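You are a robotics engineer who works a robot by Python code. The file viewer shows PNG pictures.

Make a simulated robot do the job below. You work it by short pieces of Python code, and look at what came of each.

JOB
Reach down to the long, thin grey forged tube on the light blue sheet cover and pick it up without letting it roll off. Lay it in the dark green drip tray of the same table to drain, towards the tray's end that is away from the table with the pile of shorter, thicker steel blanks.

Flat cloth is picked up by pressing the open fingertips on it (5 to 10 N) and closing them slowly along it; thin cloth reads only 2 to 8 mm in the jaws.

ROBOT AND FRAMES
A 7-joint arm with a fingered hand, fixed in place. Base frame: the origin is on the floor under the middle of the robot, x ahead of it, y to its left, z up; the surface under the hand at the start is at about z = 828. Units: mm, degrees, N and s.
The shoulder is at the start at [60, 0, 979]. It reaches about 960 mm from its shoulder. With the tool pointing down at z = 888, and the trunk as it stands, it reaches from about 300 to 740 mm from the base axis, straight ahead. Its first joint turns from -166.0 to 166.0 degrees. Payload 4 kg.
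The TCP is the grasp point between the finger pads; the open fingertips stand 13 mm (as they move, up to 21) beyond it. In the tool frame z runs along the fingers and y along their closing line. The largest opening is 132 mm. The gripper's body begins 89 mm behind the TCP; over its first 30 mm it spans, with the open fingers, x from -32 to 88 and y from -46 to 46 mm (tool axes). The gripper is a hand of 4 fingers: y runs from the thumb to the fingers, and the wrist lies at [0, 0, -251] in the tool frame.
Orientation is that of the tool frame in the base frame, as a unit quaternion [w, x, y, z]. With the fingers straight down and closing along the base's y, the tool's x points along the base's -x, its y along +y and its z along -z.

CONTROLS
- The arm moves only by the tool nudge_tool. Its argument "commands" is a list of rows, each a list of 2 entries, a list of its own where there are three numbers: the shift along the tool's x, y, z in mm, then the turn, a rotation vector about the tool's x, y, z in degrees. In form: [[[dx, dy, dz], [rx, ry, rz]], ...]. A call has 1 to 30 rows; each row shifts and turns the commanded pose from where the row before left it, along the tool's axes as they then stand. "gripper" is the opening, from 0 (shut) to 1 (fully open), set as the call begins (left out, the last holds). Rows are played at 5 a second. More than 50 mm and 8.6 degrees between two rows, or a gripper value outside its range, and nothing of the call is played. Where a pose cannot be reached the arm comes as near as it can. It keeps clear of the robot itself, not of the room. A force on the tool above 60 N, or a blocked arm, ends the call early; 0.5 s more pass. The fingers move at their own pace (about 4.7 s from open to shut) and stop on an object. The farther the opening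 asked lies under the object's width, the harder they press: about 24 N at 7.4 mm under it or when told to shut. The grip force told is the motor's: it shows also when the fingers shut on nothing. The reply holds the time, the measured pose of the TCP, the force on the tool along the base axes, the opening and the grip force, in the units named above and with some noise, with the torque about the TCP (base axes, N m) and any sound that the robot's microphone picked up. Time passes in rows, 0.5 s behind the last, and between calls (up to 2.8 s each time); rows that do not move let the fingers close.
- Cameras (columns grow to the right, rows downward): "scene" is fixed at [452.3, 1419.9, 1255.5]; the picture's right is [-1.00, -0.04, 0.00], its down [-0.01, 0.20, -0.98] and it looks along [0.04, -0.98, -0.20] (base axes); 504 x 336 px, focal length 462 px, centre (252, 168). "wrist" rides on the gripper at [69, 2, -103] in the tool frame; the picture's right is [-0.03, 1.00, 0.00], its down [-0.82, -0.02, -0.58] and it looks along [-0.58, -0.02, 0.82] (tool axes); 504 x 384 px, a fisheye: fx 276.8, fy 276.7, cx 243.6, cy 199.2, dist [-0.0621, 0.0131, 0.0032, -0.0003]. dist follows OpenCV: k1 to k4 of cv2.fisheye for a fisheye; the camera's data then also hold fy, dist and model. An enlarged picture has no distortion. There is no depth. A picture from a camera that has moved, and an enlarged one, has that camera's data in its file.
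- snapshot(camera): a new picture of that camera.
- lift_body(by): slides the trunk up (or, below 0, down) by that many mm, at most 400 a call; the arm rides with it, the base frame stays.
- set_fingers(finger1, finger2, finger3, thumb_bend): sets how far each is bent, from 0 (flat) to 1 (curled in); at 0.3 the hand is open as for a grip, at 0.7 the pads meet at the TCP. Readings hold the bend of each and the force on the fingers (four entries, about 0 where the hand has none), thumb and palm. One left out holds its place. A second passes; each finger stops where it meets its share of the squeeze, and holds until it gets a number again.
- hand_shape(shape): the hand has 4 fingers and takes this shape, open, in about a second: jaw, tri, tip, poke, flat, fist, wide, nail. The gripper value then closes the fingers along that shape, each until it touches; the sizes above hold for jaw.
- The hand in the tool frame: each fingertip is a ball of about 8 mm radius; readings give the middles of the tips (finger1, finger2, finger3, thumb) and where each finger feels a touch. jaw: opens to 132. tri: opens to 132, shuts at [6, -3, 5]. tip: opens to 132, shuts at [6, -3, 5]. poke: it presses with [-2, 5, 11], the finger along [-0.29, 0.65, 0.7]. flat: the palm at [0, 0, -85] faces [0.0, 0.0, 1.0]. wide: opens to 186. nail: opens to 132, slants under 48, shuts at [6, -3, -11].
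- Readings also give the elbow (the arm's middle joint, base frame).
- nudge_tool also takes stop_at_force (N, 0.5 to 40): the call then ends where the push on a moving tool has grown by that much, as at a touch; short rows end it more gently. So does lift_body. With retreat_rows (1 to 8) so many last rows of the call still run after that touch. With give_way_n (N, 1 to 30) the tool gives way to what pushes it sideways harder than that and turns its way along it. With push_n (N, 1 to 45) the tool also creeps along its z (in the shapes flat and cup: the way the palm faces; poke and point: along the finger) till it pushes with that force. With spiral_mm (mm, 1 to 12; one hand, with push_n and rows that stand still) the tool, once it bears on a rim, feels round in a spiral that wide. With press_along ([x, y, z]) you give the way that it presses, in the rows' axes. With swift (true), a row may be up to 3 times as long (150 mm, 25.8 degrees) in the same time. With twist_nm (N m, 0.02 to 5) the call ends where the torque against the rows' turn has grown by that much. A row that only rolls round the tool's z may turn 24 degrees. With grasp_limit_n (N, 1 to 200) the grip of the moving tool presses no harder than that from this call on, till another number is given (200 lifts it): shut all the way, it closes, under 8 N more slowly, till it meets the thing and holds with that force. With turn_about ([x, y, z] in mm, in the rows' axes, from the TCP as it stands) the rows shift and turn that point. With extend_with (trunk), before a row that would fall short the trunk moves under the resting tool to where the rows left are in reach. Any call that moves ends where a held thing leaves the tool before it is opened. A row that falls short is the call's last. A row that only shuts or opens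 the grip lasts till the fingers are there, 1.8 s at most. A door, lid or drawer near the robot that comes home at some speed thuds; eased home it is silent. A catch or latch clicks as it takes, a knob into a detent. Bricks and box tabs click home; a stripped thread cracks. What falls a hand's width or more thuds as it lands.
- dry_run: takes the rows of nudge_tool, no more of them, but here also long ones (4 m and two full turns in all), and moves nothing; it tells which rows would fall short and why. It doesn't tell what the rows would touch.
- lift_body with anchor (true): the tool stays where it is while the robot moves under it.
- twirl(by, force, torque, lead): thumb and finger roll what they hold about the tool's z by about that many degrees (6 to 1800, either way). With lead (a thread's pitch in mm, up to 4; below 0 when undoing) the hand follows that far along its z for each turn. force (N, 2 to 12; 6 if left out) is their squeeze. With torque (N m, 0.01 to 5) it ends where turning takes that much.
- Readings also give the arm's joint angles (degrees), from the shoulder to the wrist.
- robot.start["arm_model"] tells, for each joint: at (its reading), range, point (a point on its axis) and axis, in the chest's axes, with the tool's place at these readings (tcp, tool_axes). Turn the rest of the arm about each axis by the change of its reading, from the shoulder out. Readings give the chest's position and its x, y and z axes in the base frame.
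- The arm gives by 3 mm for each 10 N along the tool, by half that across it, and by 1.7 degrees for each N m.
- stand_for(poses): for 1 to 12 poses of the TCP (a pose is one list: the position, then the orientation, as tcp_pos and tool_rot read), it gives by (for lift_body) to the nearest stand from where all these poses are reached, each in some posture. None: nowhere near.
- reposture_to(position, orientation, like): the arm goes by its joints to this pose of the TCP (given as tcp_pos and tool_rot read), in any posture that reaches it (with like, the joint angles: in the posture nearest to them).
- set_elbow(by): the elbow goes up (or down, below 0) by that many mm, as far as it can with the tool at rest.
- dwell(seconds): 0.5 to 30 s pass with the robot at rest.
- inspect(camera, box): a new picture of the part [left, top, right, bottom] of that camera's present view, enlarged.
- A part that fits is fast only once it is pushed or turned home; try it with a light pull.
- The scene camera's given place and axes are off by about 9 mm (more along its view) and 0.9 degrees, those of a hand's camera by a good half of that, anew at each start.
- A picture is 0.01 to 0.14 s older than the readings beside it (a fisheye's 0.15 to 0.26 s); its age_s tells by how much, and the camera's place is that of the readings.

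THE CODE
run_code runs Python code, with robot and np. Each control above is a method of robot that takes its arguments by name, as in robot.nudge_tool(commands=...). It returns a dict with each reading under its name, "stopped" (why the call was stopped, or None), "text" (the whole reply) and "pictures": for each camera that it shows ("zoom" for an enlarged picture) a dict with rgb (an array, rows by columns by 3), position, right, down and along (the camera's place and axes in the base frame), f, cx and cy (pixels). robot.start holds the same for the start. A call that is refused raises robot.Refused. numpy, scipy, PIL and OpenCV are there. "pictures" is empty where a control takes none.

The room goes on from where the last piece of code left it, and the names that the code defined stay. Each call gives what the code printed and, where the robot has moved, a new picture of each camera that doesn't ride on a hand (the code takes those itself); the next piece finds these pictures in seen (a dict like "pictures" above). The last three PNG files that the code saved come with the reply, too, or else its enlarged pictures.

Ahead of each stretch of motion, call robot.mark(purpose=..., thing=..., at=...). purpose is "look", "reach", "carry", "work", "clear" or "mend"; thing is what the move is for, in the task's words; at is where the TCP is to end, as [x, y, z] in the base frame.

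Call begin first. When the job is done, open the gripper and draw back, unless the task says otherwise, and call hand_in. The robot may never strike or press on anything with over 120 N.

Request:
begin()

```text
The code runs in /workdir/runs/start0.
time: 0.0
tcp_pos: [445.3, -203.4, 1241.6]
tool_rot: [0.001, 0.0, 1.0, 0.0]
force: [1.0, -0.7, 0.1]
torque: [-0.01, 0.01, -0.02]
width: 131.9
gripper_force: 0.1
shape: jaw
bend: [0.3, 0.3, 0.3, 0.3]
finger forces: [0.0, 0.0, 0.1, 0.0, 0.0, 0.1]
fingertips: [[18.1, 74.2, 5.7], [-18.3, 74.4, 5.0], [-17.2, -73.8, 4.5], [18.0, -74.3, 5.2]]
joint angles: [30.4, 18.3, 4.3, 46.5, -1.5, 115.2, -116.9]
elbow: [191.5, -74.9, 1322.9]
trunk travel left (down, up): [-424.0, 166.0]
chest position: [1.0, 1.2, 978.3]
chest axes: [[1.0, 0.0, -0.0002], [0.0, 1.0, 0.0], [0.0002, 0.0, 1.0]]
at 0 s; pictures: scene
```

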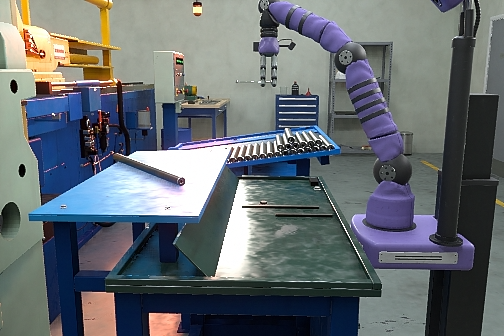

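```python
from PIL import Image
import json
print({k:(v if k not in('pictures','text') else '') for k,v in robot.start.items()})
s=robot.snapshot(camera='scene')['pictures']['scene']
print({k:v for k,v in s.items() if k!='rgb'})
Image.fromarray(s['rgb']).resize((1512,1008),Image.LANCZOS).save('s0.png')
w=robot.snapshot(camera='wrist')['pictures']['wrist']
print({k:v for k,v in w.items() if k!='rgb'})
Image.fromarray(w['rgb']).resize((1512,1152),Image.LANCZOS).save('w0.png')
s0=s;w0=w
z=robot.inspect(camera='scene',box=[90,130,210,210])['pictures']['zoom']
print({k:v for k,v in z.items() if k!='rgb'}, z['rgb'].shape)
Image.fromarray(z['rgb']).save('z0.png'); z0=z
```

```text
{'stopped': None, 'text': '', 'time': 0.0, 'tcp_pos': [445.3, -203.4, 1241.6], 'tool_rot': [0.001, 0.0, 1.0, 0.0], 'force': [1.0, -0.7, 0.1], 'torque': [-0.01, 0.01, -0.02], 'width': 131.9, 'gripper_force': 0.1, 'shape': 'jaw', 'bend': [0.3, 0.3, 0.3, 0.3], 'finger forces': [0.0, 0.0, 0.1, 0.0, 0.0, 0.1], 'fingertips': [[18.1, 74.2, 5.7], [-18.3, 74.4, 5.0], [-17.2, -73.8, 4.5], [18.0, -74.3, 5.2]], 'joint angles': [30.4, 18.3, 4.3, 46.5, -1.5, 115.2, -116.9], 'elbow': [191.5, -74.9, 1322.9], 'trunk travel left (down, up)': [-424.0, 166.0], 'chest position': [1.0, 1.2, 978.3], 'chest axes': [[1.0, 0.0, -0.0002], [0.0, 1.0, 0.0], [0.0002, 0.0, 1.0]], 'pictures': '', 'arm_model': {'at': [30.44, 18.25, 4.33, 46.52, -1.49, 115.16, -116.94], 'range': [[-164.0, 164.0], [-84.0, 118.0], [-147.0, 147.0], [2.0, 147.0], [-164.0, 164.0], [-115.0, 115.0], [-172.0, 172.0]], 'point': [[59.9, 0.0, -165.4], [59.8, 0.0, 0.2], [89.8, -17.6, 105.5], [191.7, -74.2, 339.5], [262.1, -111.2, 418.6], [443.2, -203.3, 514.5], [443.3, -203.4, 444.5]], 'axis': [[0.0002, 0.0, -1.0], [0.5067, 0.8621, 0.0001], [0.2699, -0.1587, 0.9497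], [0.4435, 0.896, 0.0237], [0.8059, -0.4102, 0.427], [0.4535, 0.8913, 0.0003], [0.0019, -0.0007, -1.0]], 'slides': [False, False, False, False, False, False, False], 'tcp': [443.7, -203.5, 263.2], 'tool_axes': [[-1.0, 0.0004, -0.0019], [0.0004, 1.0, -0.0007], [0.0019, -0.0007, -1.0]]}}
{'position': array([ 452.3, 1419.9, 1255.5]), 'right': array([-0.9991, -0.043 ,  0.    ]), 'down': array([-0.0085,  0.197 , -0.9804]), 'along': array([ 0.0421, -0.9795, -0.1972]), 'f': 461.6, 'cx': 252.0, 'cy': 168.0, 'age_s': 0.067}
{'position': array([ 375.1, -201.9, 1345.2]), 'right': array([ 2.630e-02,  9.997e-01, -3.000e-04]), 'down': array([ 0.8151, -0.0213,  0.5789]), 'along': array([ 0.5787, -0.0154, -0.8154]), 'f': 276.8, 'cx': 243.6, 'cy': 199.2, 'fy': 276.7, 'dist': array([-0.0621,  0.0131,  0.0032, -0.0003]), 'model': 'fisheye', 'age_s': 0.234}
{'position': array([ 452.3, 1419.9, 1255.5]), 'right': array([-0.9991, -0.043 ,  0.    ]), 'down': array([-0.0085,  0.197 , -0.9804]), 'along': array([ 0.0421, -0.9795, -0.1972]), 'f': 1938.6, 'cx': 680.4, 'cy': 159.6, 'age_s': 0.067} (336, 504, 3)
at 0 s; pictures: s0.png, w0.png, z0.png
```

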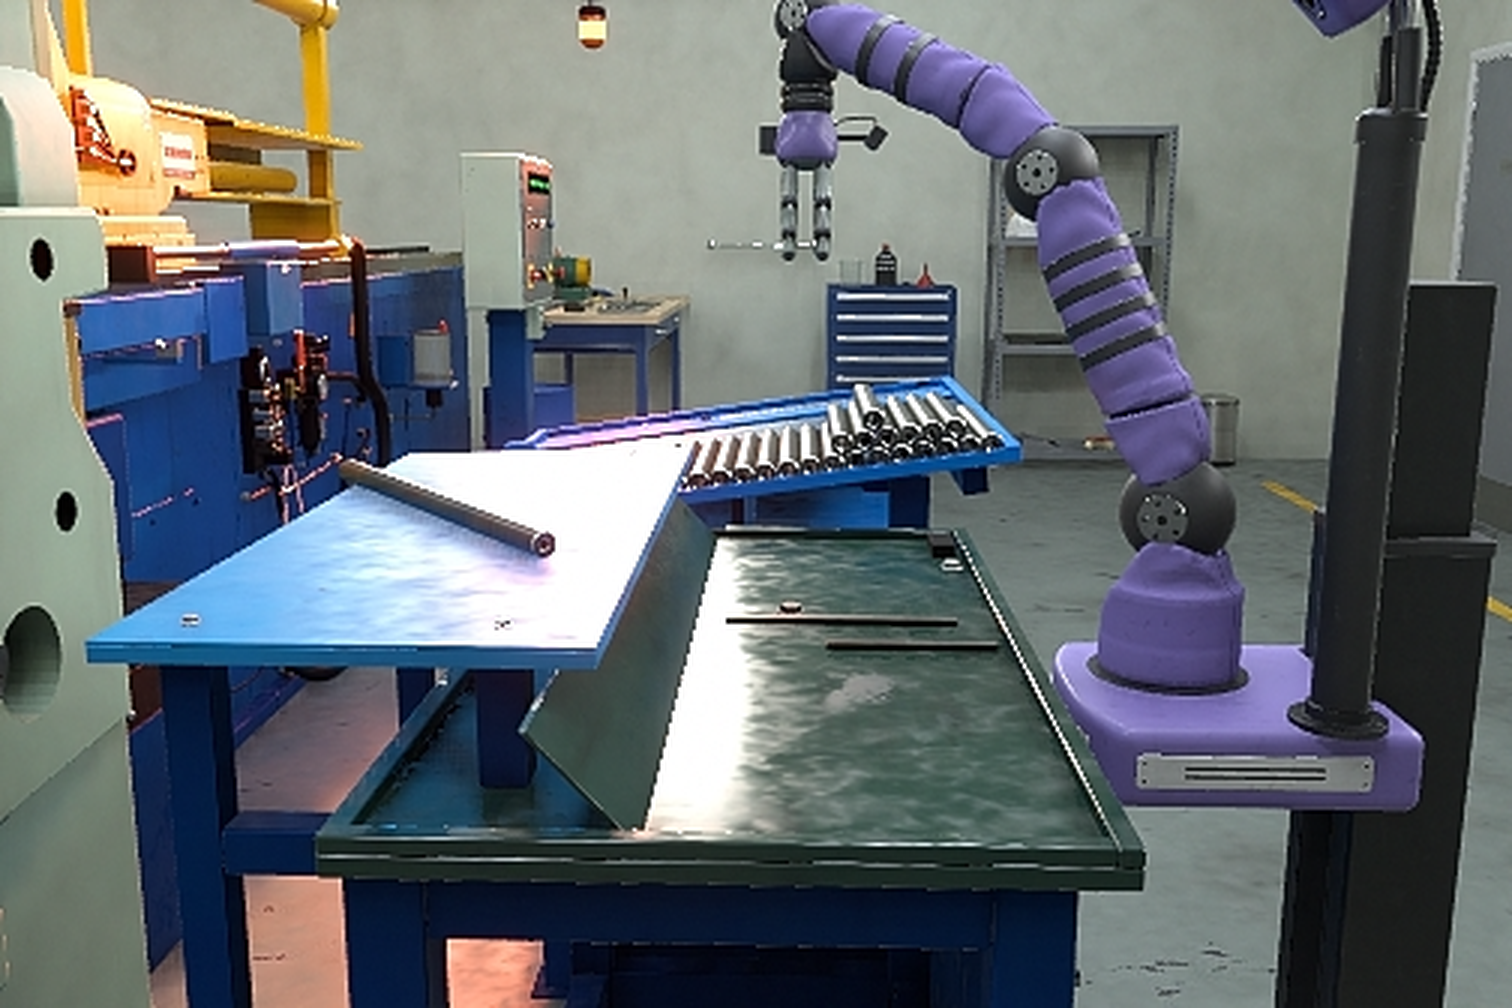

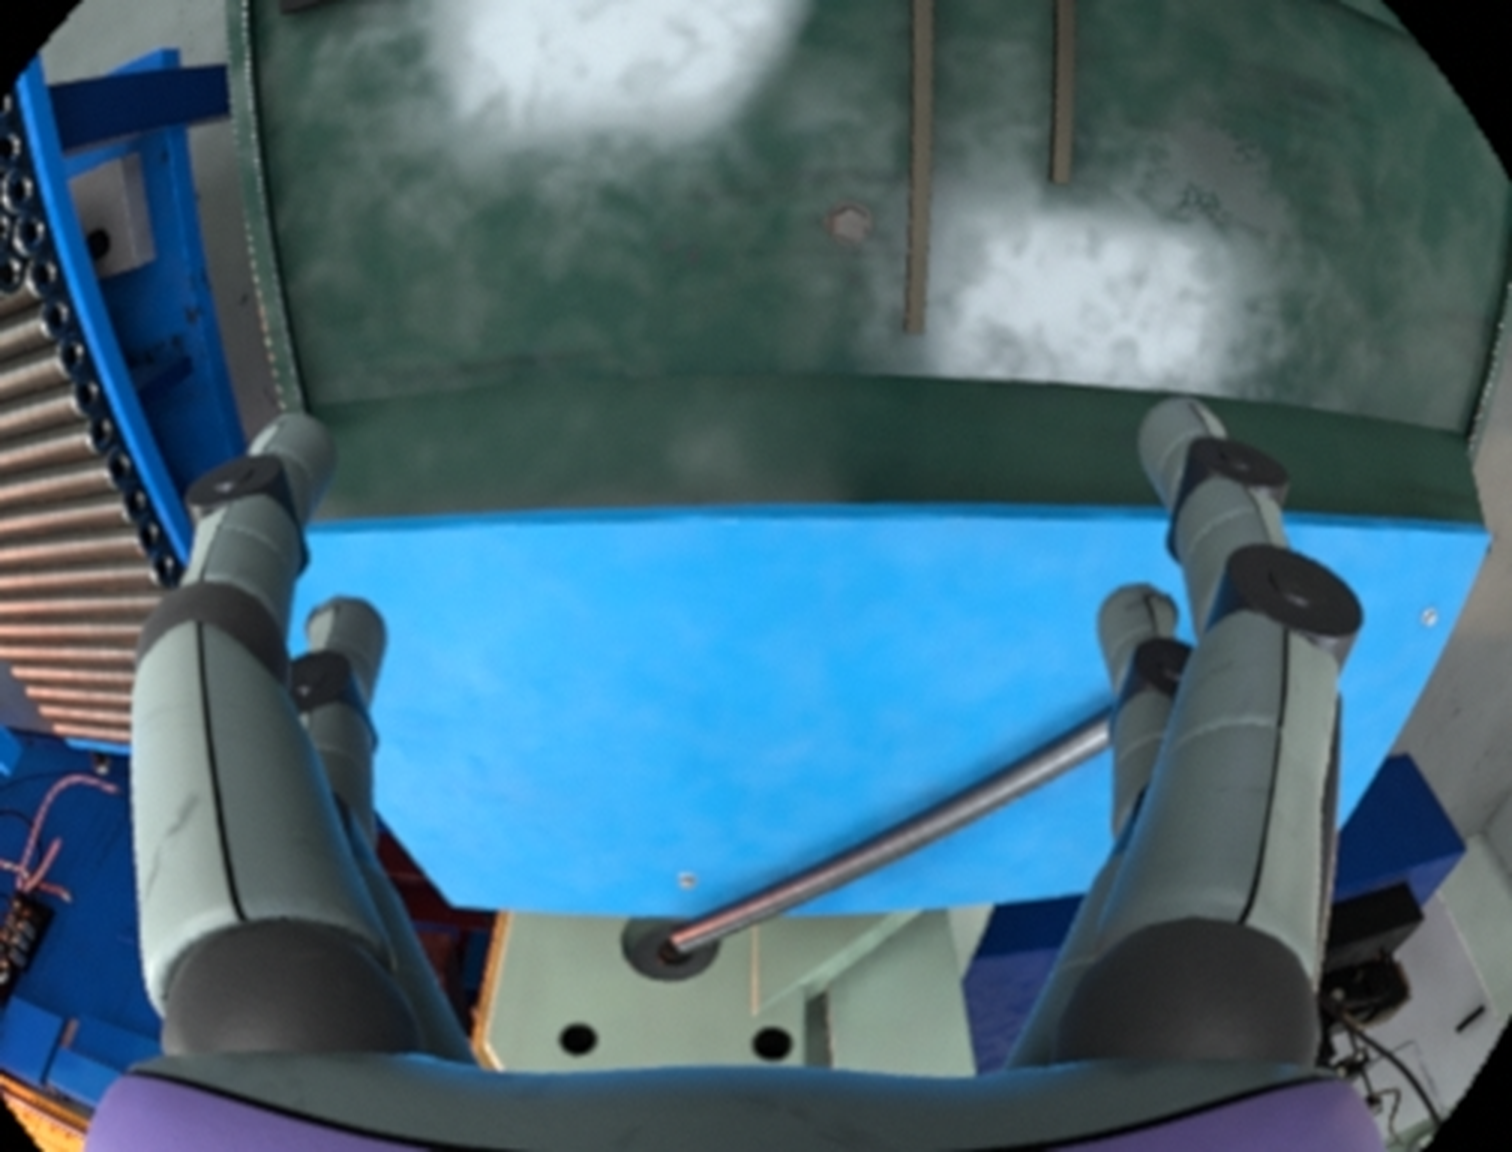

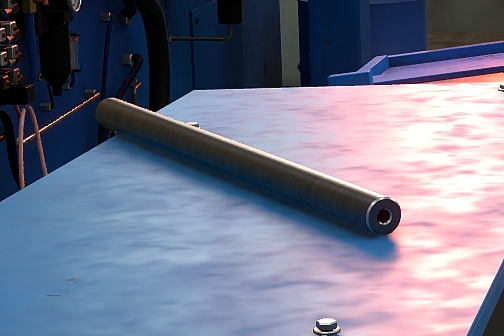

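```python
import cv2
from scipy.spatial.transform import Rotation as R
def ray(c,u,v):
    if c.get('model')=='fisheye':
        K=np.array([[c['f'],0,c['cx']],[0,c['fy'],c['cy']],[0,0,1.]])
        x,y=cv2.fisheye.undistortPoints(np.array([[[u,v]]],float),K,np.array(c['dist'],float))[0,0]
    else:
        x=(u-c['cx'])/c['f'];y=(v-c['cy'])/c.get('fy',c['f'])
    d=x*np.array(c['right'])+y*np.array(c['down'])+np.array(c['along'])
    return np.array(c['position'],float),d/np.linalg.norm(d)
def proj(c,P):
    d=np.array(P,float)-c['position'];x,y,z=d@c['right'],d@c['down'],d@c['along']
    if c.get('model')=='fisheye':
        r=np.hypot(x,y);t=np.arctan2(r,z);k=c['dist'];td=t*(1+k[0]*t**2+k[1]*t**4+k[2]*t**6+k[3]*t**8)
        return np.array([c['cx']+c['f']*td*x/r,c['cy']+c['fy']*td*y/r])
    return np.array([c['cx']+c['f']*x/z,c['cy']+c.get('fy',c['f'])*y/z])
def tri(*rs):
    A=np.zeros((3,3));b=np.zeros(3)
    for o,d in rs:
        M=np.eye(3)-np.outer(d,d);A+=M;b+=M@o
    P=np.linalg.solve(A,b)
    return P.round(1),[round(float(np.linalg.norm(np.cross(P-o,d))),1) for o,d in rs]
def atz(c,u,v,z):
    o,d=ray(c,u,v);return (o+d*(z-o[2])/d[2]).round(1)
def zoom(cam,box,name,k=2):
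    z=robot.inspect(camera=cam,box=box)['pictures']['zoom']
    h,w=z['rgb'].shape[:2]
    Image.fromarray(z['rgb']).resize((w*k,h*k),Image.LANCZOS).save(name);return z
za=zoom('wrist',[200,210,390,350],'za.png')
print({k:v for k,v in za.items() if k!='rgb'},za['rgb'].shape)
zb=zoom('scene',[20,140,230,280],'zb.png',3)
zc=zoom('scene',[190,160,400,300],'zc.png',3)
```

```text
{'position': array([ 375.1, -201.9, 1345.2]), 'right': array([ 2.630e-02,  9.997e-01, -3.000e-04]), 'down': array([ 0.8151, -0.0213,  0.5789]), 'along': array([ 0.5787, -0.0154, -0.8154]), 'f': 574.4, 'cx': 104.1, 'cy': 34.5, 'age_s': 0.234} (504, 504, 3)
at 0 s; pictures: za.png, zb.png, zc.png
```

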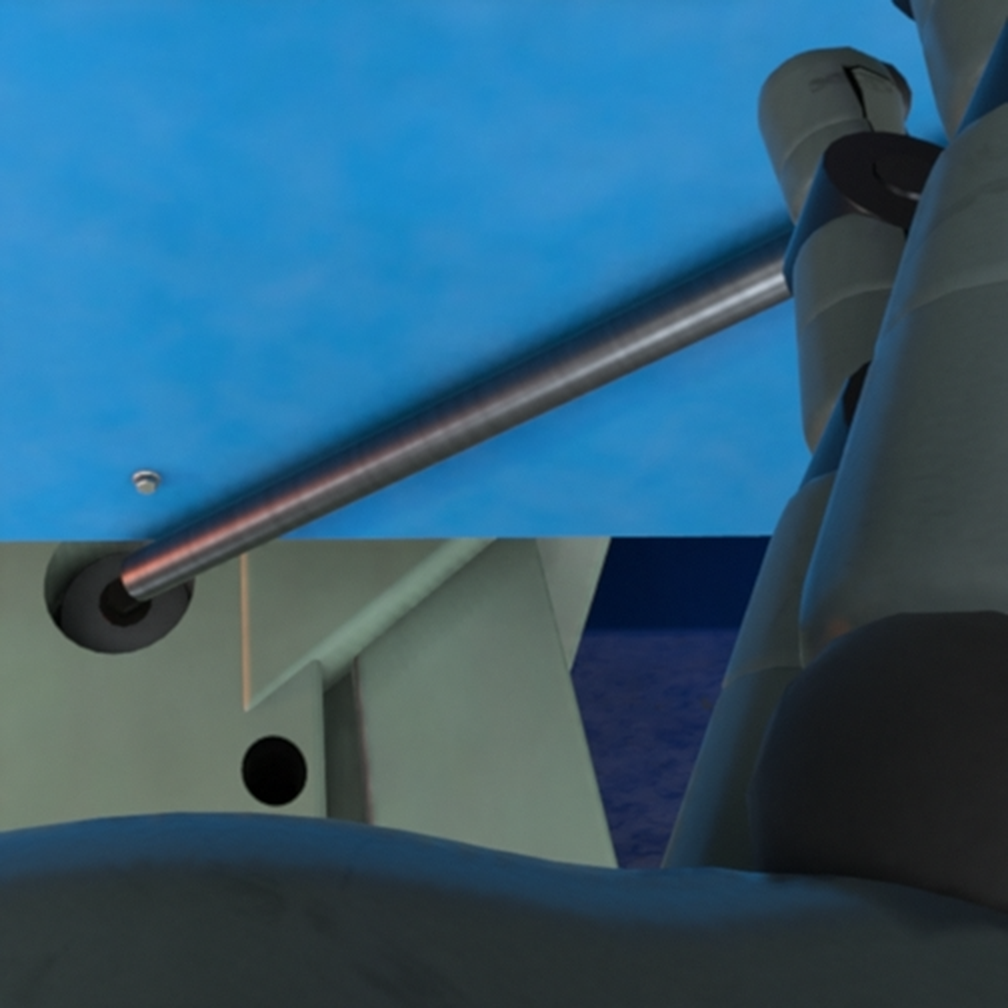

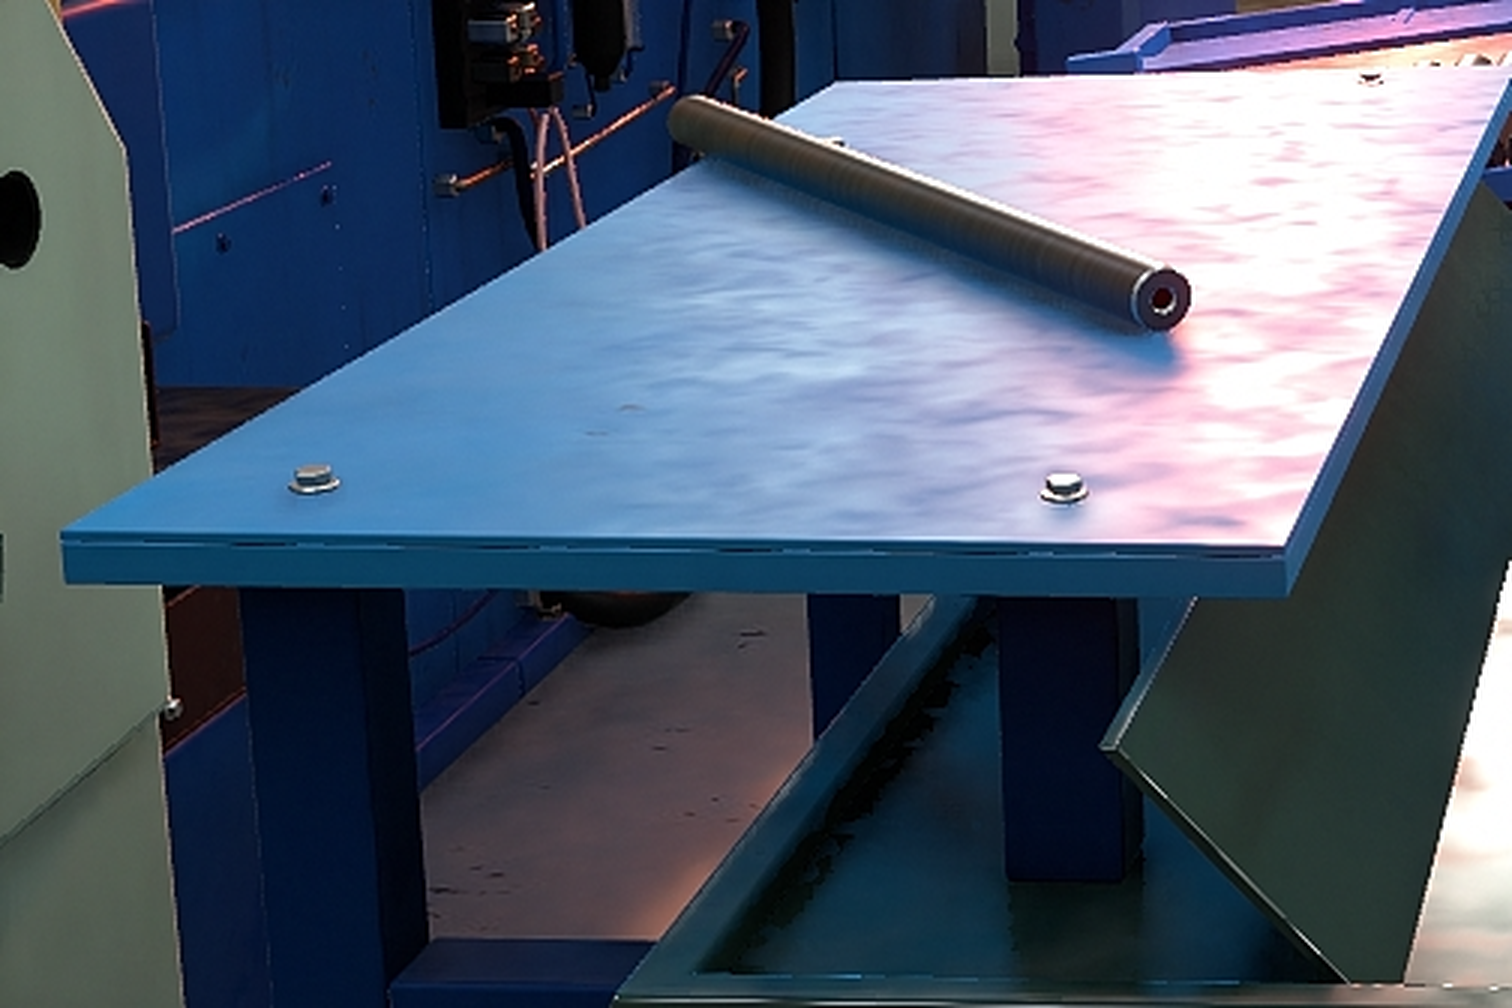

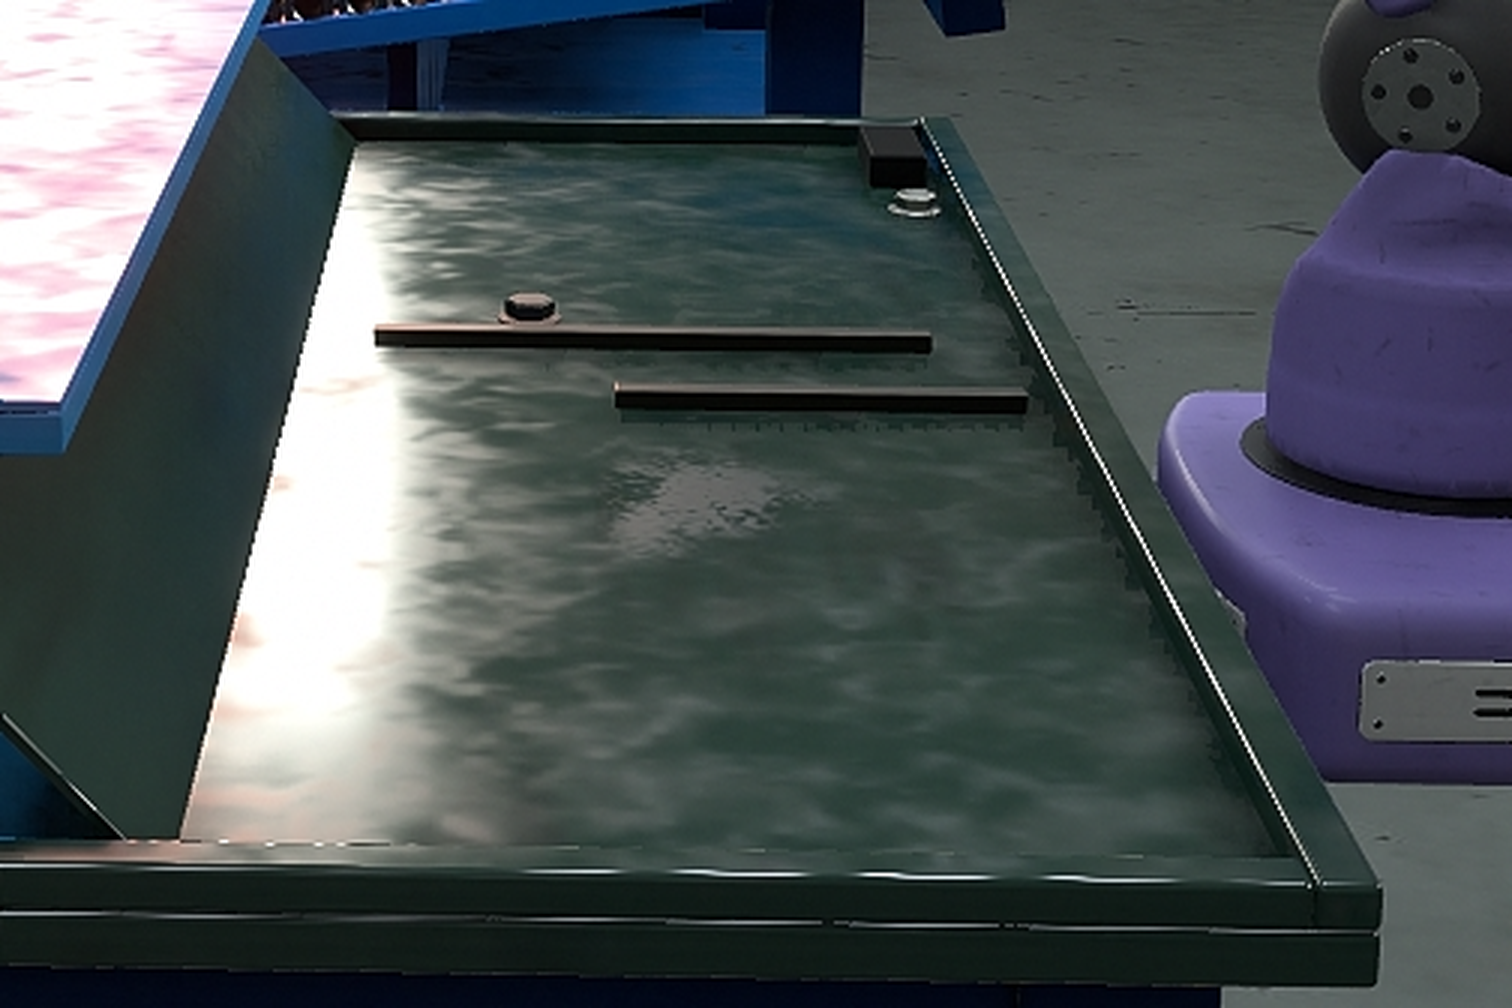

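```python
def r_(c,u,v,k): return ray(c,u/k,v/k)
F={
'bolt near +y':(r_(zb,1064,481,3),r_(w0,1430,617,3)),
'bolt far mid':(r_(zb,836,142,3),r_(za,146,485,2)),
'cover corner near +y':(r_(zb,1283,546,3),r_(w0,1489,546,3)),
'cover corner far -y':(r_(zb,836,82,3),r_(w0,450,906,3)),
'tube far end':(r_(zb,690,119,3),r_(za,128,580,2)),
'nut':(r_(zc,530,299,3),r_(w0,849,224,3)),
'bar1 end':(r_(zc,376,328,3),r_(w0,914,334,3)),
'bar2 end':(r_(zc,616,387,3),r_(w0,1062,183,3)),
'tray slope -y':(r_(zc,357,142,3),r_(w0,306,407,3)),
}
for k,v in F.items(): print(k,tri(*v))
for P in [[445.3,-203.4,1241.6],[445.3-18,-203.4+74,1236.6],[445.3+18,-203.4+74,1236.6],[60,0,979]]: print(proj(s0,P)*3)
zd=zoom('scene',[240,40,303,92],'zd.png',2)
print({k:v for k,v in zd.items() if k!='rgb'})
for P in [[445.3-18,-203.4+74,1236.6],[445.3+18,-203.4+74,1236.6],[445.3-18,-203.4-74,1236.6],[445.3+18,-203.4-74,1236.6]]: print(proj(zd,P)*2, proj(w0,P)*3)
```

```text
bolt near +y (array([693. , 385.2, 951.3]), [2.1, 2.1])
bolt far mid (array([ 955.5, -253.1,  944.7]), [2.1, 2.1])
cover corner near +y (array([617.1, 434.8, 948.2]), [2.3, 2.3])
cover corner far -y (array([1024.1, -488.1,  936.4]), [3.0, 3.0])
tube far end (array([1037.1, -268.5,  953.9]), [1.6, 1.6])
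nut (array([ 469.5, -130.2,  823.4]), [9.2, 9.2])
bar1 end (array([543.2, -84.1, 820.6]), [7.2, 7.2])
bar2 end (array([429.5,  11.6, 823.9]), [8.6, 8.6])
tray slope -y (array([ 580.7, -536.9,  805.3]), [10.5, 10.5])
[822.78093257 237.81487385]
[839.43830892 243.04744355]
[806.62407315 243.02887973]
[1195.05176032  498.85822975]
{'position': array([ 452.3, 1419.9, 1255.5]), 'right': array([-0.9991, -0.043 ,  0.    ]), 'down': array([-0.0085,  0.197 , -0.9804]), 'along': array([ 0.0421, -0.9795, -0.1972]), 'f': 2982.5, 'cx': 126.0, 'cy': 827.1, 'age_s': 0.067}
[611.40894911 530.15176253] [1183.60987109  463.6473461 ]
[470.06224461 530.07179924] [1135.91464491  638.07507879]
[602.9168832  523.56582967] [282.57867159 484.41048404]
[473.87196782 523.49881032] [339.00257915 654.54161725]
at 0 s; pictures: zd.png
```

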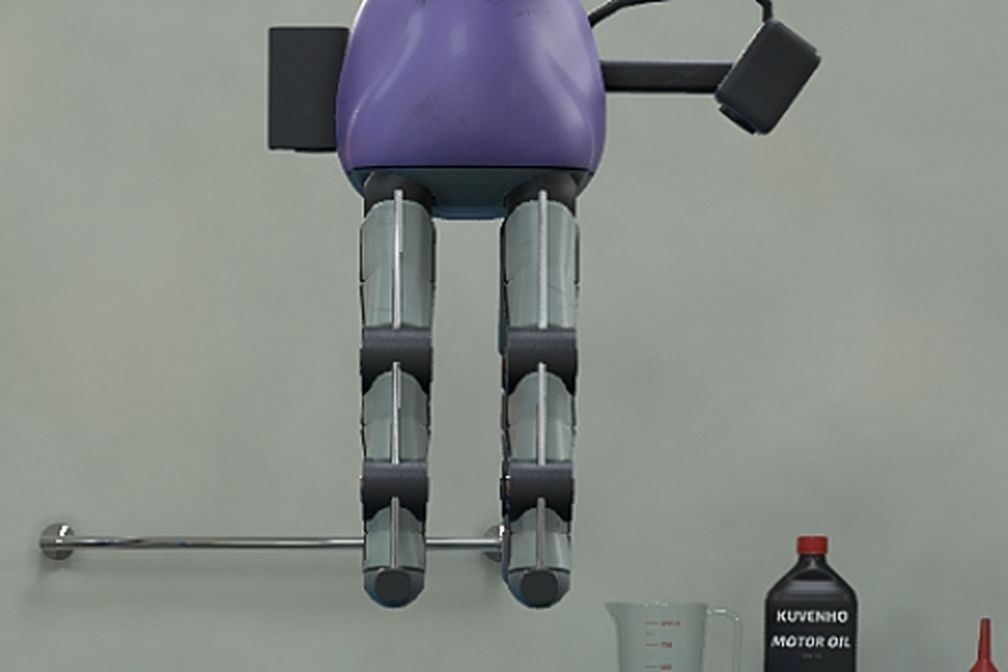

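```python
ze=zoom('wrist',[340,110,460,240],'ze.png',2)
zf=zoom('wrist',[40,110,160,240],'zf.png',2)
zg=zoom('wrist',[260,30,380,130],'zg.png',2)
for z in (ze,zf,zg): print({k:v for k,v in z.items() if k!='rgb'},z['rgb'].shape)
```

```text
{'position': array([ 375.1, -201.9, 1345.2]), 'right': array([ 2.630e-02,  9.997e-01, -3.000e-04]), 'down': array([ 0.8151, -0.0213,  0.5789]), 'along': array([ 0.5787, -0.0154, -0.8154]), 'f': 671.5, 'cx': -247.0, 'cy': 339.1, 'age_s': 0.234} (504, 504, 3)
{'position': array([ 375.1, -201.9, 1345.2]), 'right': array([ 2.630e-02,  9.997e-01, -3.000e-04]), 'down': array([ 0.8151, -0.0213,  0.5789]), 'along': array([ 0.5787, -0.0154, -0.8154]), 'f': 727.2, 'cx': 732.4, 'cy': 342.5, 'age_s': 0.234} (504, 504, 3)
{'position': array([ 375.1, -201.9, 1345.2]), 'right': array([ 2.630e-02,  9.997e-01, -3.000e-04]), 'down': array([ 0.8151, -0.0213,  0.5789]), 'along': array([ 0.5787, -0.0154, -0.8154]), 'f': 836.5, 'cx': -51.2, 'cy': 703.5, 'age_s': 0.234} (504, 504, 3)
at 0 s; pictures: ze.png, zf.png, zg.png
```

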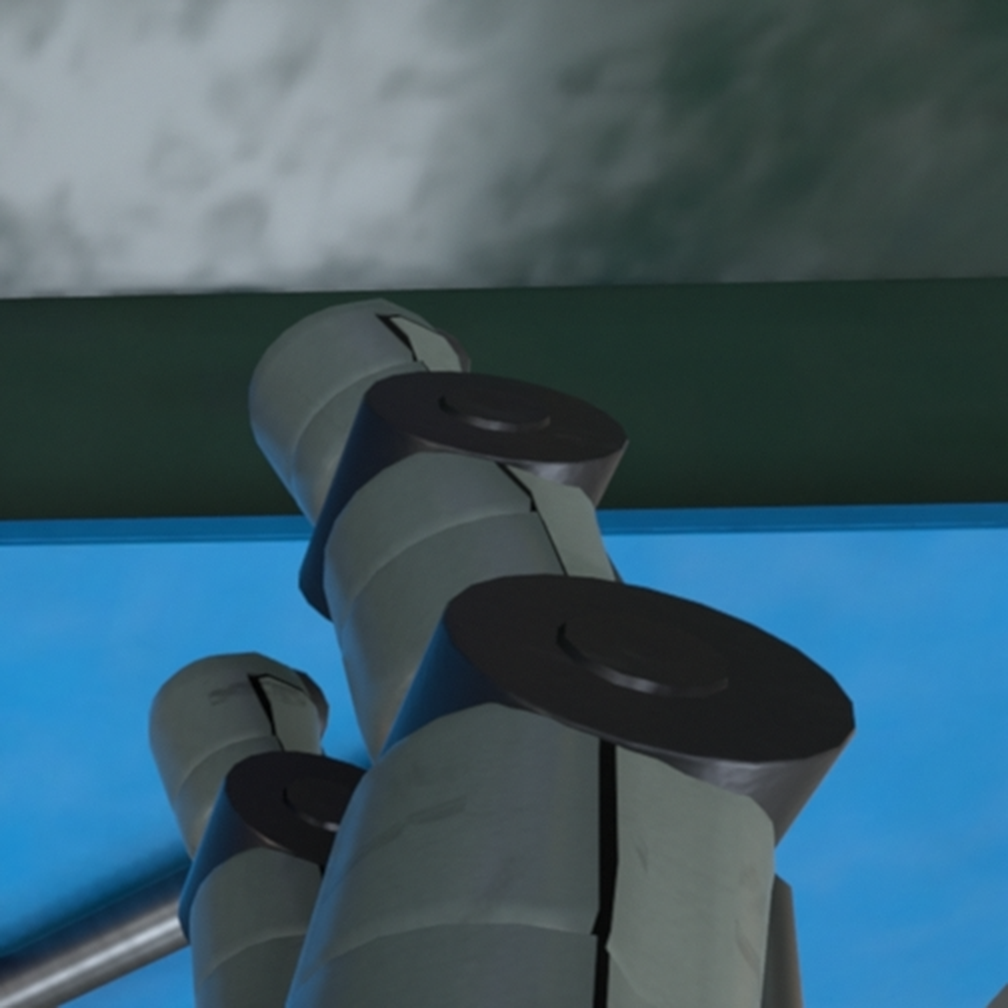

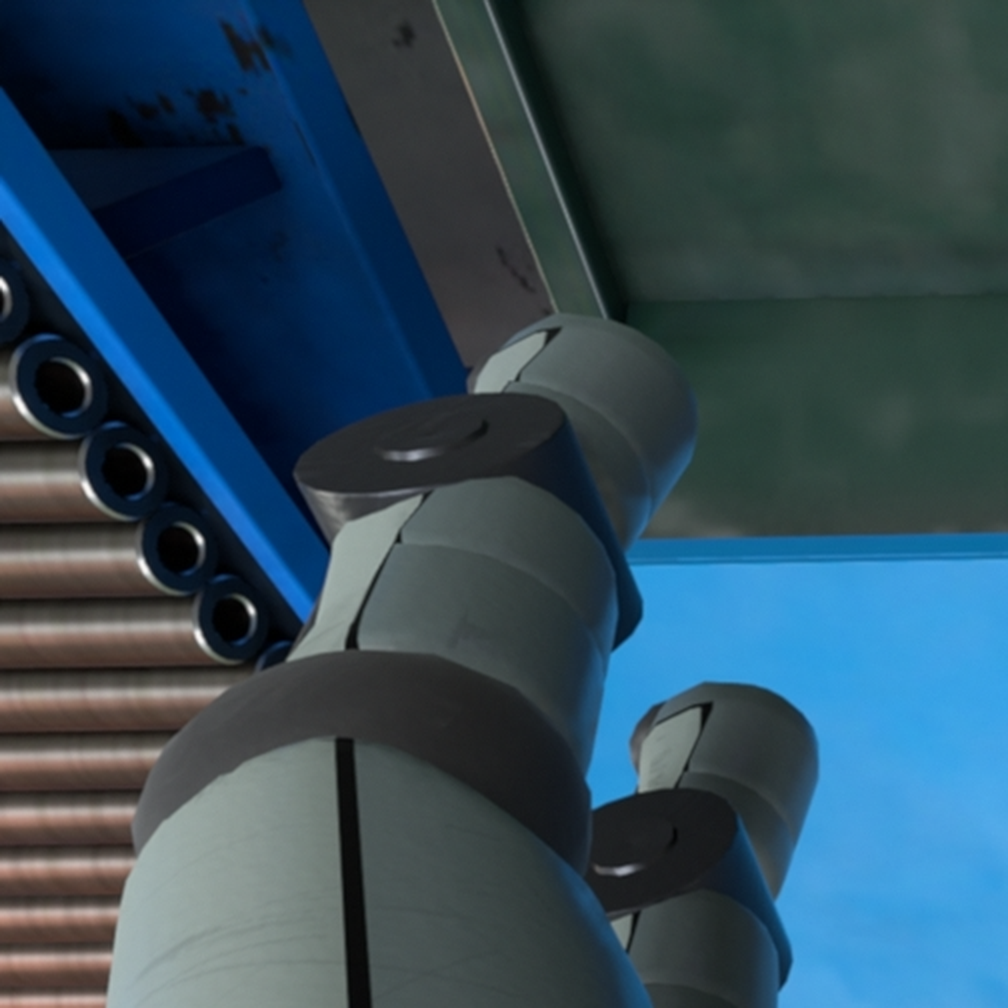

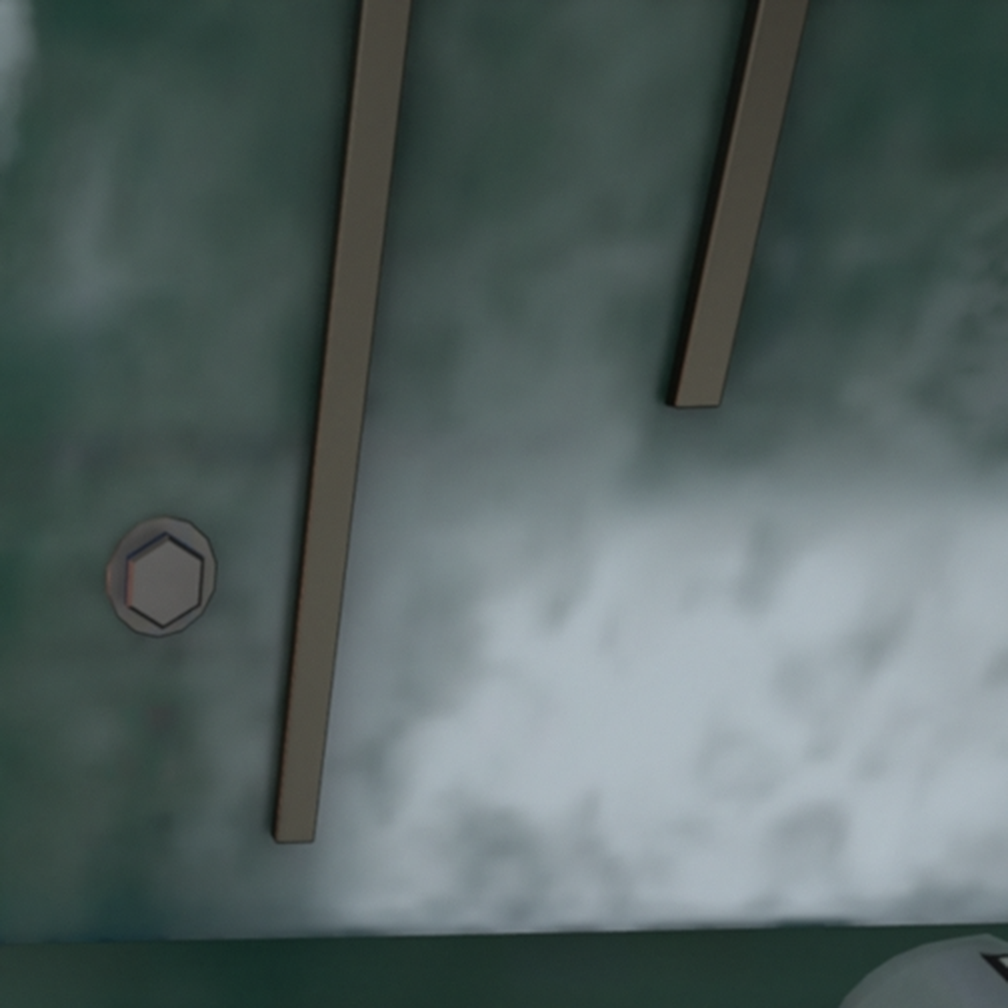

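```python
zh=zoom('scene',[105,138,195,198],'zh.png',3)
zi=zoom('scene',[235,170,340,240],'zi.png',3)
zj=zoom('scene',[320,30,440,200],'zj.png',2)
for z in (zh,zi,zj): print({k:v for k,v in z.items() if k!='rgb'},z['rgb'].shape)
```

```text
{'position': array([ 452.3, 1419.9, 1255.5]), 'right': array([-0.9991, -0.043 ,  0.    ]), 'down': array([-0.0085,  0.197 , -0.9804]), 'along': array([ 0.0421, -0.9795, -0.1972]), 'f': 2584.8, 'cx': 823.2, 'cy': 168.0, 'age_s': 0.067} (336, 504, 3)
{'position': array([ 452.3, 1419.9, 1255.5]), 'right': array([-0.9991, -0.043 ,  0.    ]), 'down': array([-0.0085,  0.197 , -0.9804]), 'along': array([ 0.0421, -0.9795, -0.1972]), 'f': 2215.6, 'cx': 81.6, 'cy': -9.6, 'age_s': 0.067} (336, 504, 3)
{'position': array([ 452.3, 1419.9, 1255.5]), 'right': array([-0.9991, -0.043 ,  0.    ]), 'down': array([-0.0085,  0.197 , -0.9804]), 'along': array([ 0.0421, -0.9795, -0.1972]), 'f': 912.3, 'cx': 5.9, 'cy': 272.8, 'age_s': 0.067} (336, 504, 3)
at 0 s; pictures: zh.png, zi.png, zj.png
```

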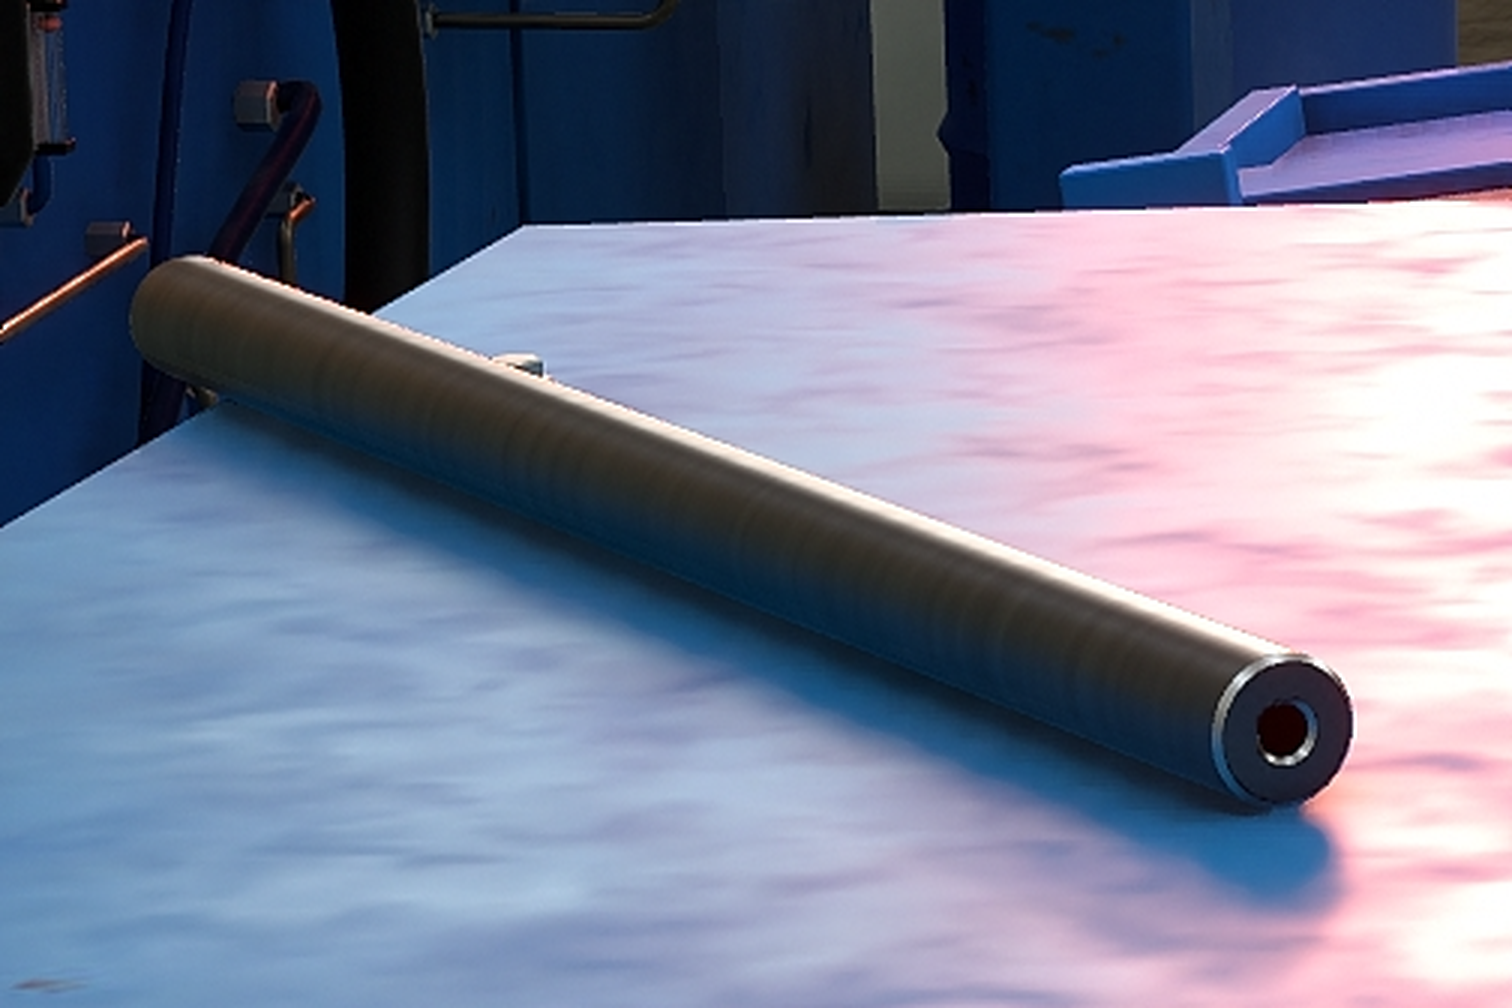

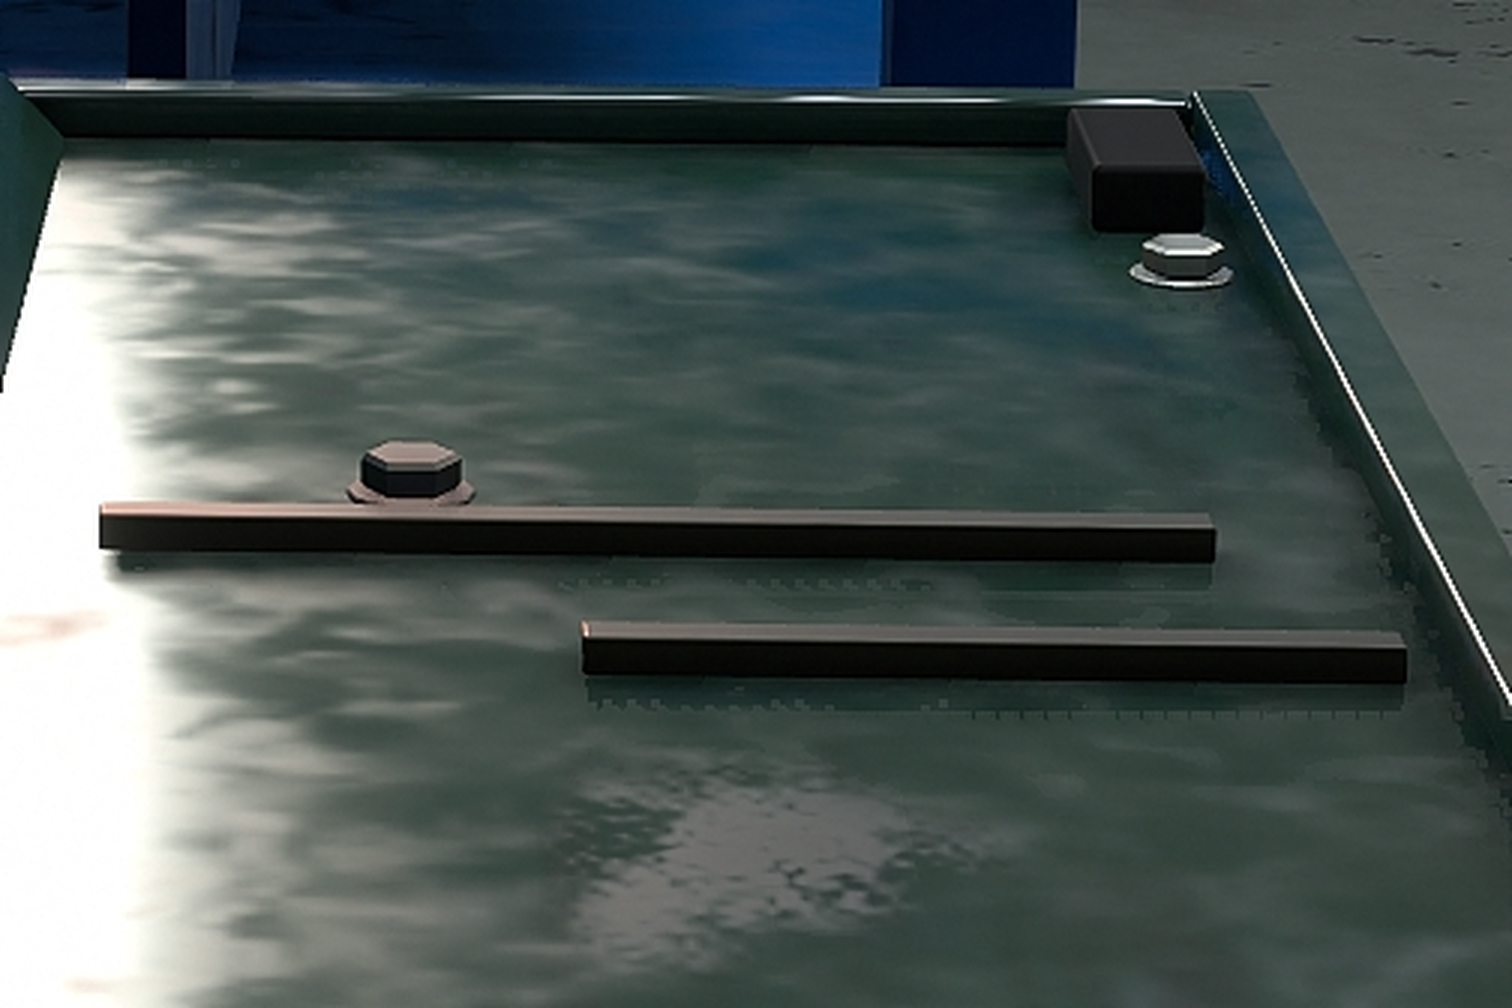

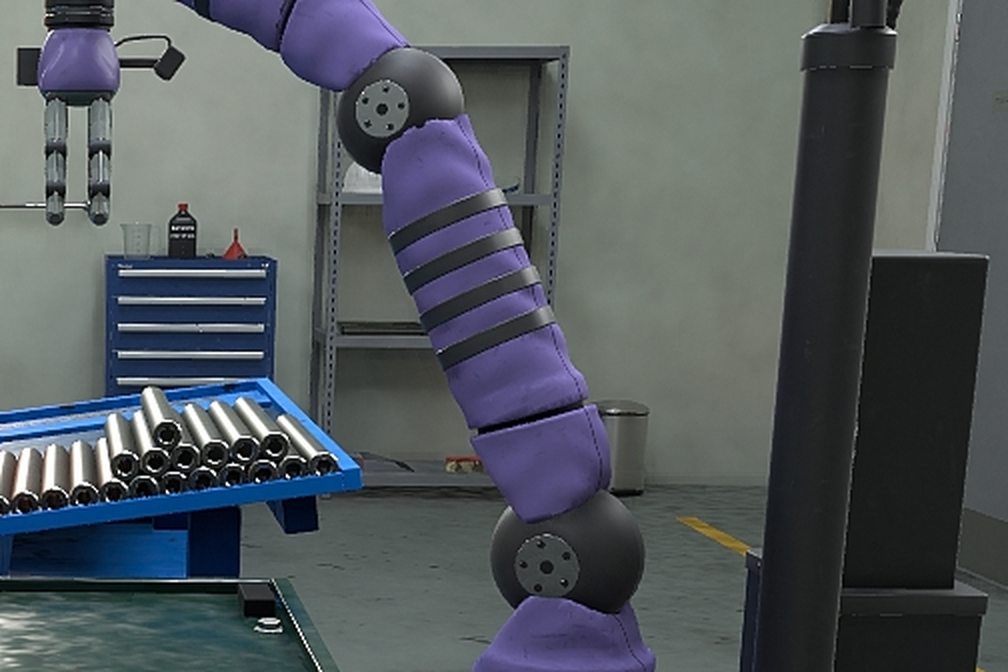

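```python
from scipy.optimize import least_squares
def corr(c,p):
    c=dict(c);Rm=R.from_rotvec(np.radians(p[3:6])).as_matrix()
    c['position']=np.array(c['position'])+p[:3]
    for k in('right','down','along'): c[k]=Rm@np.array(c[k])
    return c
T=np.array([445.3,-203.4,1241.6])
known=[('s',zd,539,578,2,T+[-18,74,-5],1.0),('s',zd,394,578,2,T+[18,74,-5],1.0),
('s',zj,567,558,2,[61,1,978.7],2),('s',zj,401,109,2,[192,-74.5,1321],3),
('w',ze,355,385,2,T+[-18,74,-5],1),('w',ze,233,722,2,T+[18,74,-5],1),('w',zf,585,402,2,T+[-18,-74,-5],1),('w',zf,730,755,2,T+[18,-74,-5],1)]
pts={'boltA':[('s',zb,1064,481,3),('w',w0,1430,617,3)],
'boltB':[('s',zh,518,358,3),('w',za,146,486,2)],
'c1':[('s',zb,1283,546,3),('w',w0,1489,546,3)],
'c3':[('s',zh,524,226,3),('w',w0,450,906,3)],
'nut':[('s',zi,411,455,3),('w',zg,165,583,2)],
'b1':[('s',zi,101,509,3),('w',zg,296,842,2)],
'b2':[('s',zi,583,629,3),('w',zg,698,406,2)],
'sl':[('s',zi,63,138,3),('w',zf,627,301,2)]}
names=list(pts)
X0=np.concatenate([np.zeros(12)]+[tri(*[r_(c,u,v,k) for _,c,u,v,k in pts[n]])[0] for n in names])
def perp(c,u,v,k,P):
    o,d=r_(c,u,v,k);return np.cross(np.array(P)-o,d)
def res(X):
    pc={'s':X[:6],'w':X[6:12]};r=[X[:3]/[6,10,6],X[3:6]/0.6,X[6:9]/3.5,X[9:12]/0.35]
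    for t,c,u,v,k,P,sg in known: r.append(perp(corr(c,pc[t]),u,v,k,P)/sg)
    Q={n:X[12+3*i:15+3*i] for i,n in enumerate(names)}
    for n in names:
        for t,c,u,v,k in pts[n]: r.append(perp(corr(c,pc[t]),u,v,k,Q[n])/(2 if c is w0 else 0.8))
    r.append([(Q['sl'][2]-828)/2,(Q['c1'][2]-Q['c3'][2])/2,(Q['boltA'][2]-Q['boltB'][2])/2,(Q['b1'][2]-Q['b2'][2])/1])
    return np.concatenate(r)
sol=least_squares(res,X0);X=sol.x;print(sol.cost,X[:12].round(2))
for i,n in enumerate(names):print(n,X[12+3*i:15+3*i].round(1))
ps,pw=X[:6],X[6:12]
print('far end',tri(r_(corr(zh,ps),184,313,3),r_(corr(za,pw),128,580,2)))
for z in(955,960,965,970,975):
    a=atz(corr(zh,ps),1287/3,732/3,z);b=atz(corr(zh,ps),184/3,313/3,z);print(z,a,b,np.linalg.norm(a-b),(a+b)/2, 156/3/2584.8*((a-corr(zh,ps)['position'])@zh['along']))
```

```text
12.203949693237163 [ 1.78 -7.33  7.58 -0.16  0.16 -0.75  2.84 -1.15  3.22 -0.24  0.24  0.41]
boltA [682.6 370.1 961.2]
boltB [ 931.4 -249.8  962. ]
c1 [604.9 418.6 955.6]
c3 [ 992.4 -472.1  955.4]
nut [ 459.2 -132.9  838.3]
b1 [531.4 -88.  836.8]
b2 [420.2   4.1 836.8]
sl [ 565.  -518.6  828.8]
far end (array([1009.9, -263.9,  969.6]), [0.4, 0.4])
955 [703.2  76.8 955. ] [1036.5 -344.8  955. ] 537.4341354994117 [ 869.85 -134.    955.  ] 27.75485497248628
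960 [699.2  98.4 960. ] [1027.  -316.3  960. ] 528.6103763642934 [ 863.1  -108.95  960.  ] 27.305998890777833
965 [695.1 120.1 965. ] [1017.6 -287.8  965. ] 519.9890960395227 [856.35 -83.85 965.  ] 26.8550875939657
970 [691.1 141.8 970. ] [1008.1 -259.3  970. ] 511.2437872483147 [849.6  -58.75 970.  ] 26.404260992294393
975 [687.  163.5 975. ] [ 998.7 -230.8  975. ] 502.62250248073855 [842.85 -33.65 975.  ] 25.95334969548226
at 0 s; pictures: none, as the robot has not moved
```

```python
C=corr(zc,ps)
for n,u,v,z in [('slope foot -y',357,142,828),('slope foot mid',270,470,828),('slope foot +y visible',181,838,828),('rim inner top +y,-x',1296,857,845),('rim outer top corner',1380,886,845),('rim inner top +y at slope',181,840,845),('rim floor -x a',1268,850,828),('rim floor -x b',1040,390,828),('rim top -y corner',921,120,845),('b1 near end',931,335,837),('b2 near end',1026,395,837),('outer seam',1380,930,828)]:
    print(n,atz(C,u/3,v/3,z))
Ci=corr(zi,ps)
a=atz(Ci,600/3,141/3,828);print(a)
o,d=ray(Ci,600/3,97/3);print('rim top',o+d*(a[1]-o[1])/d[1])
W=corr(w0,pw)
print(atz(W,1467/3,434/3,828),atz(W,1506/3,285/3,828))
Cb=corr(zb,ps)
print('cover corners',atz(Cb,62/3,533/3,956),atz(Cb,1283/3,546/3,956))
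# tube line from the wrist picture
Wa=corr(za,pw)
for u,v in[(128,580),(450,421),(780,262)]: print(atz(Wa,u/2,v/2,969))
zk=zoom('wrist',[400,40,504,200],'zk.png',2)
zl=zoom('scene',[190,230,400,336],'zl.png',3)
```

```text
slope foot -y [ 564.  -519.8  828. ]
slope foot mid [565.1  99.4 828. ]
slope foot +y visible [563.1 458.1 828. ]
rim inner top +y,-x [231.4 496.6 845. ]
rim outer top corner [211.5 515.2 845. ]
rim inner top +y at slope [558.7 496.8 845. ]
rim floor -x a [229.8 454.6 828. ]
rim floor -x b [229.7 -27.  828. ]
rim top -y corner [ 229.5 -517.9  845. ]
b1 near end [272.3 -83.2 837. ]
b2 near end [241.5  10.5 837. ]
outer seam [208.8 508.1 828. ]
[ 404.8 -525.3  828. ]
rim top [ 404.93926259 -525.3         841.42794177]
[562.3 501.6 828. ] [405.  504.7 828. ]
cover corners [989.  422.8 956. ] [603.6 421.4 956. ]
[1011.6 -264.   969. ]
[868.1 -89.8 969. ]
[756.7  49.1 969. ]
at 0 s; pictures: zk.png, zl.png
```

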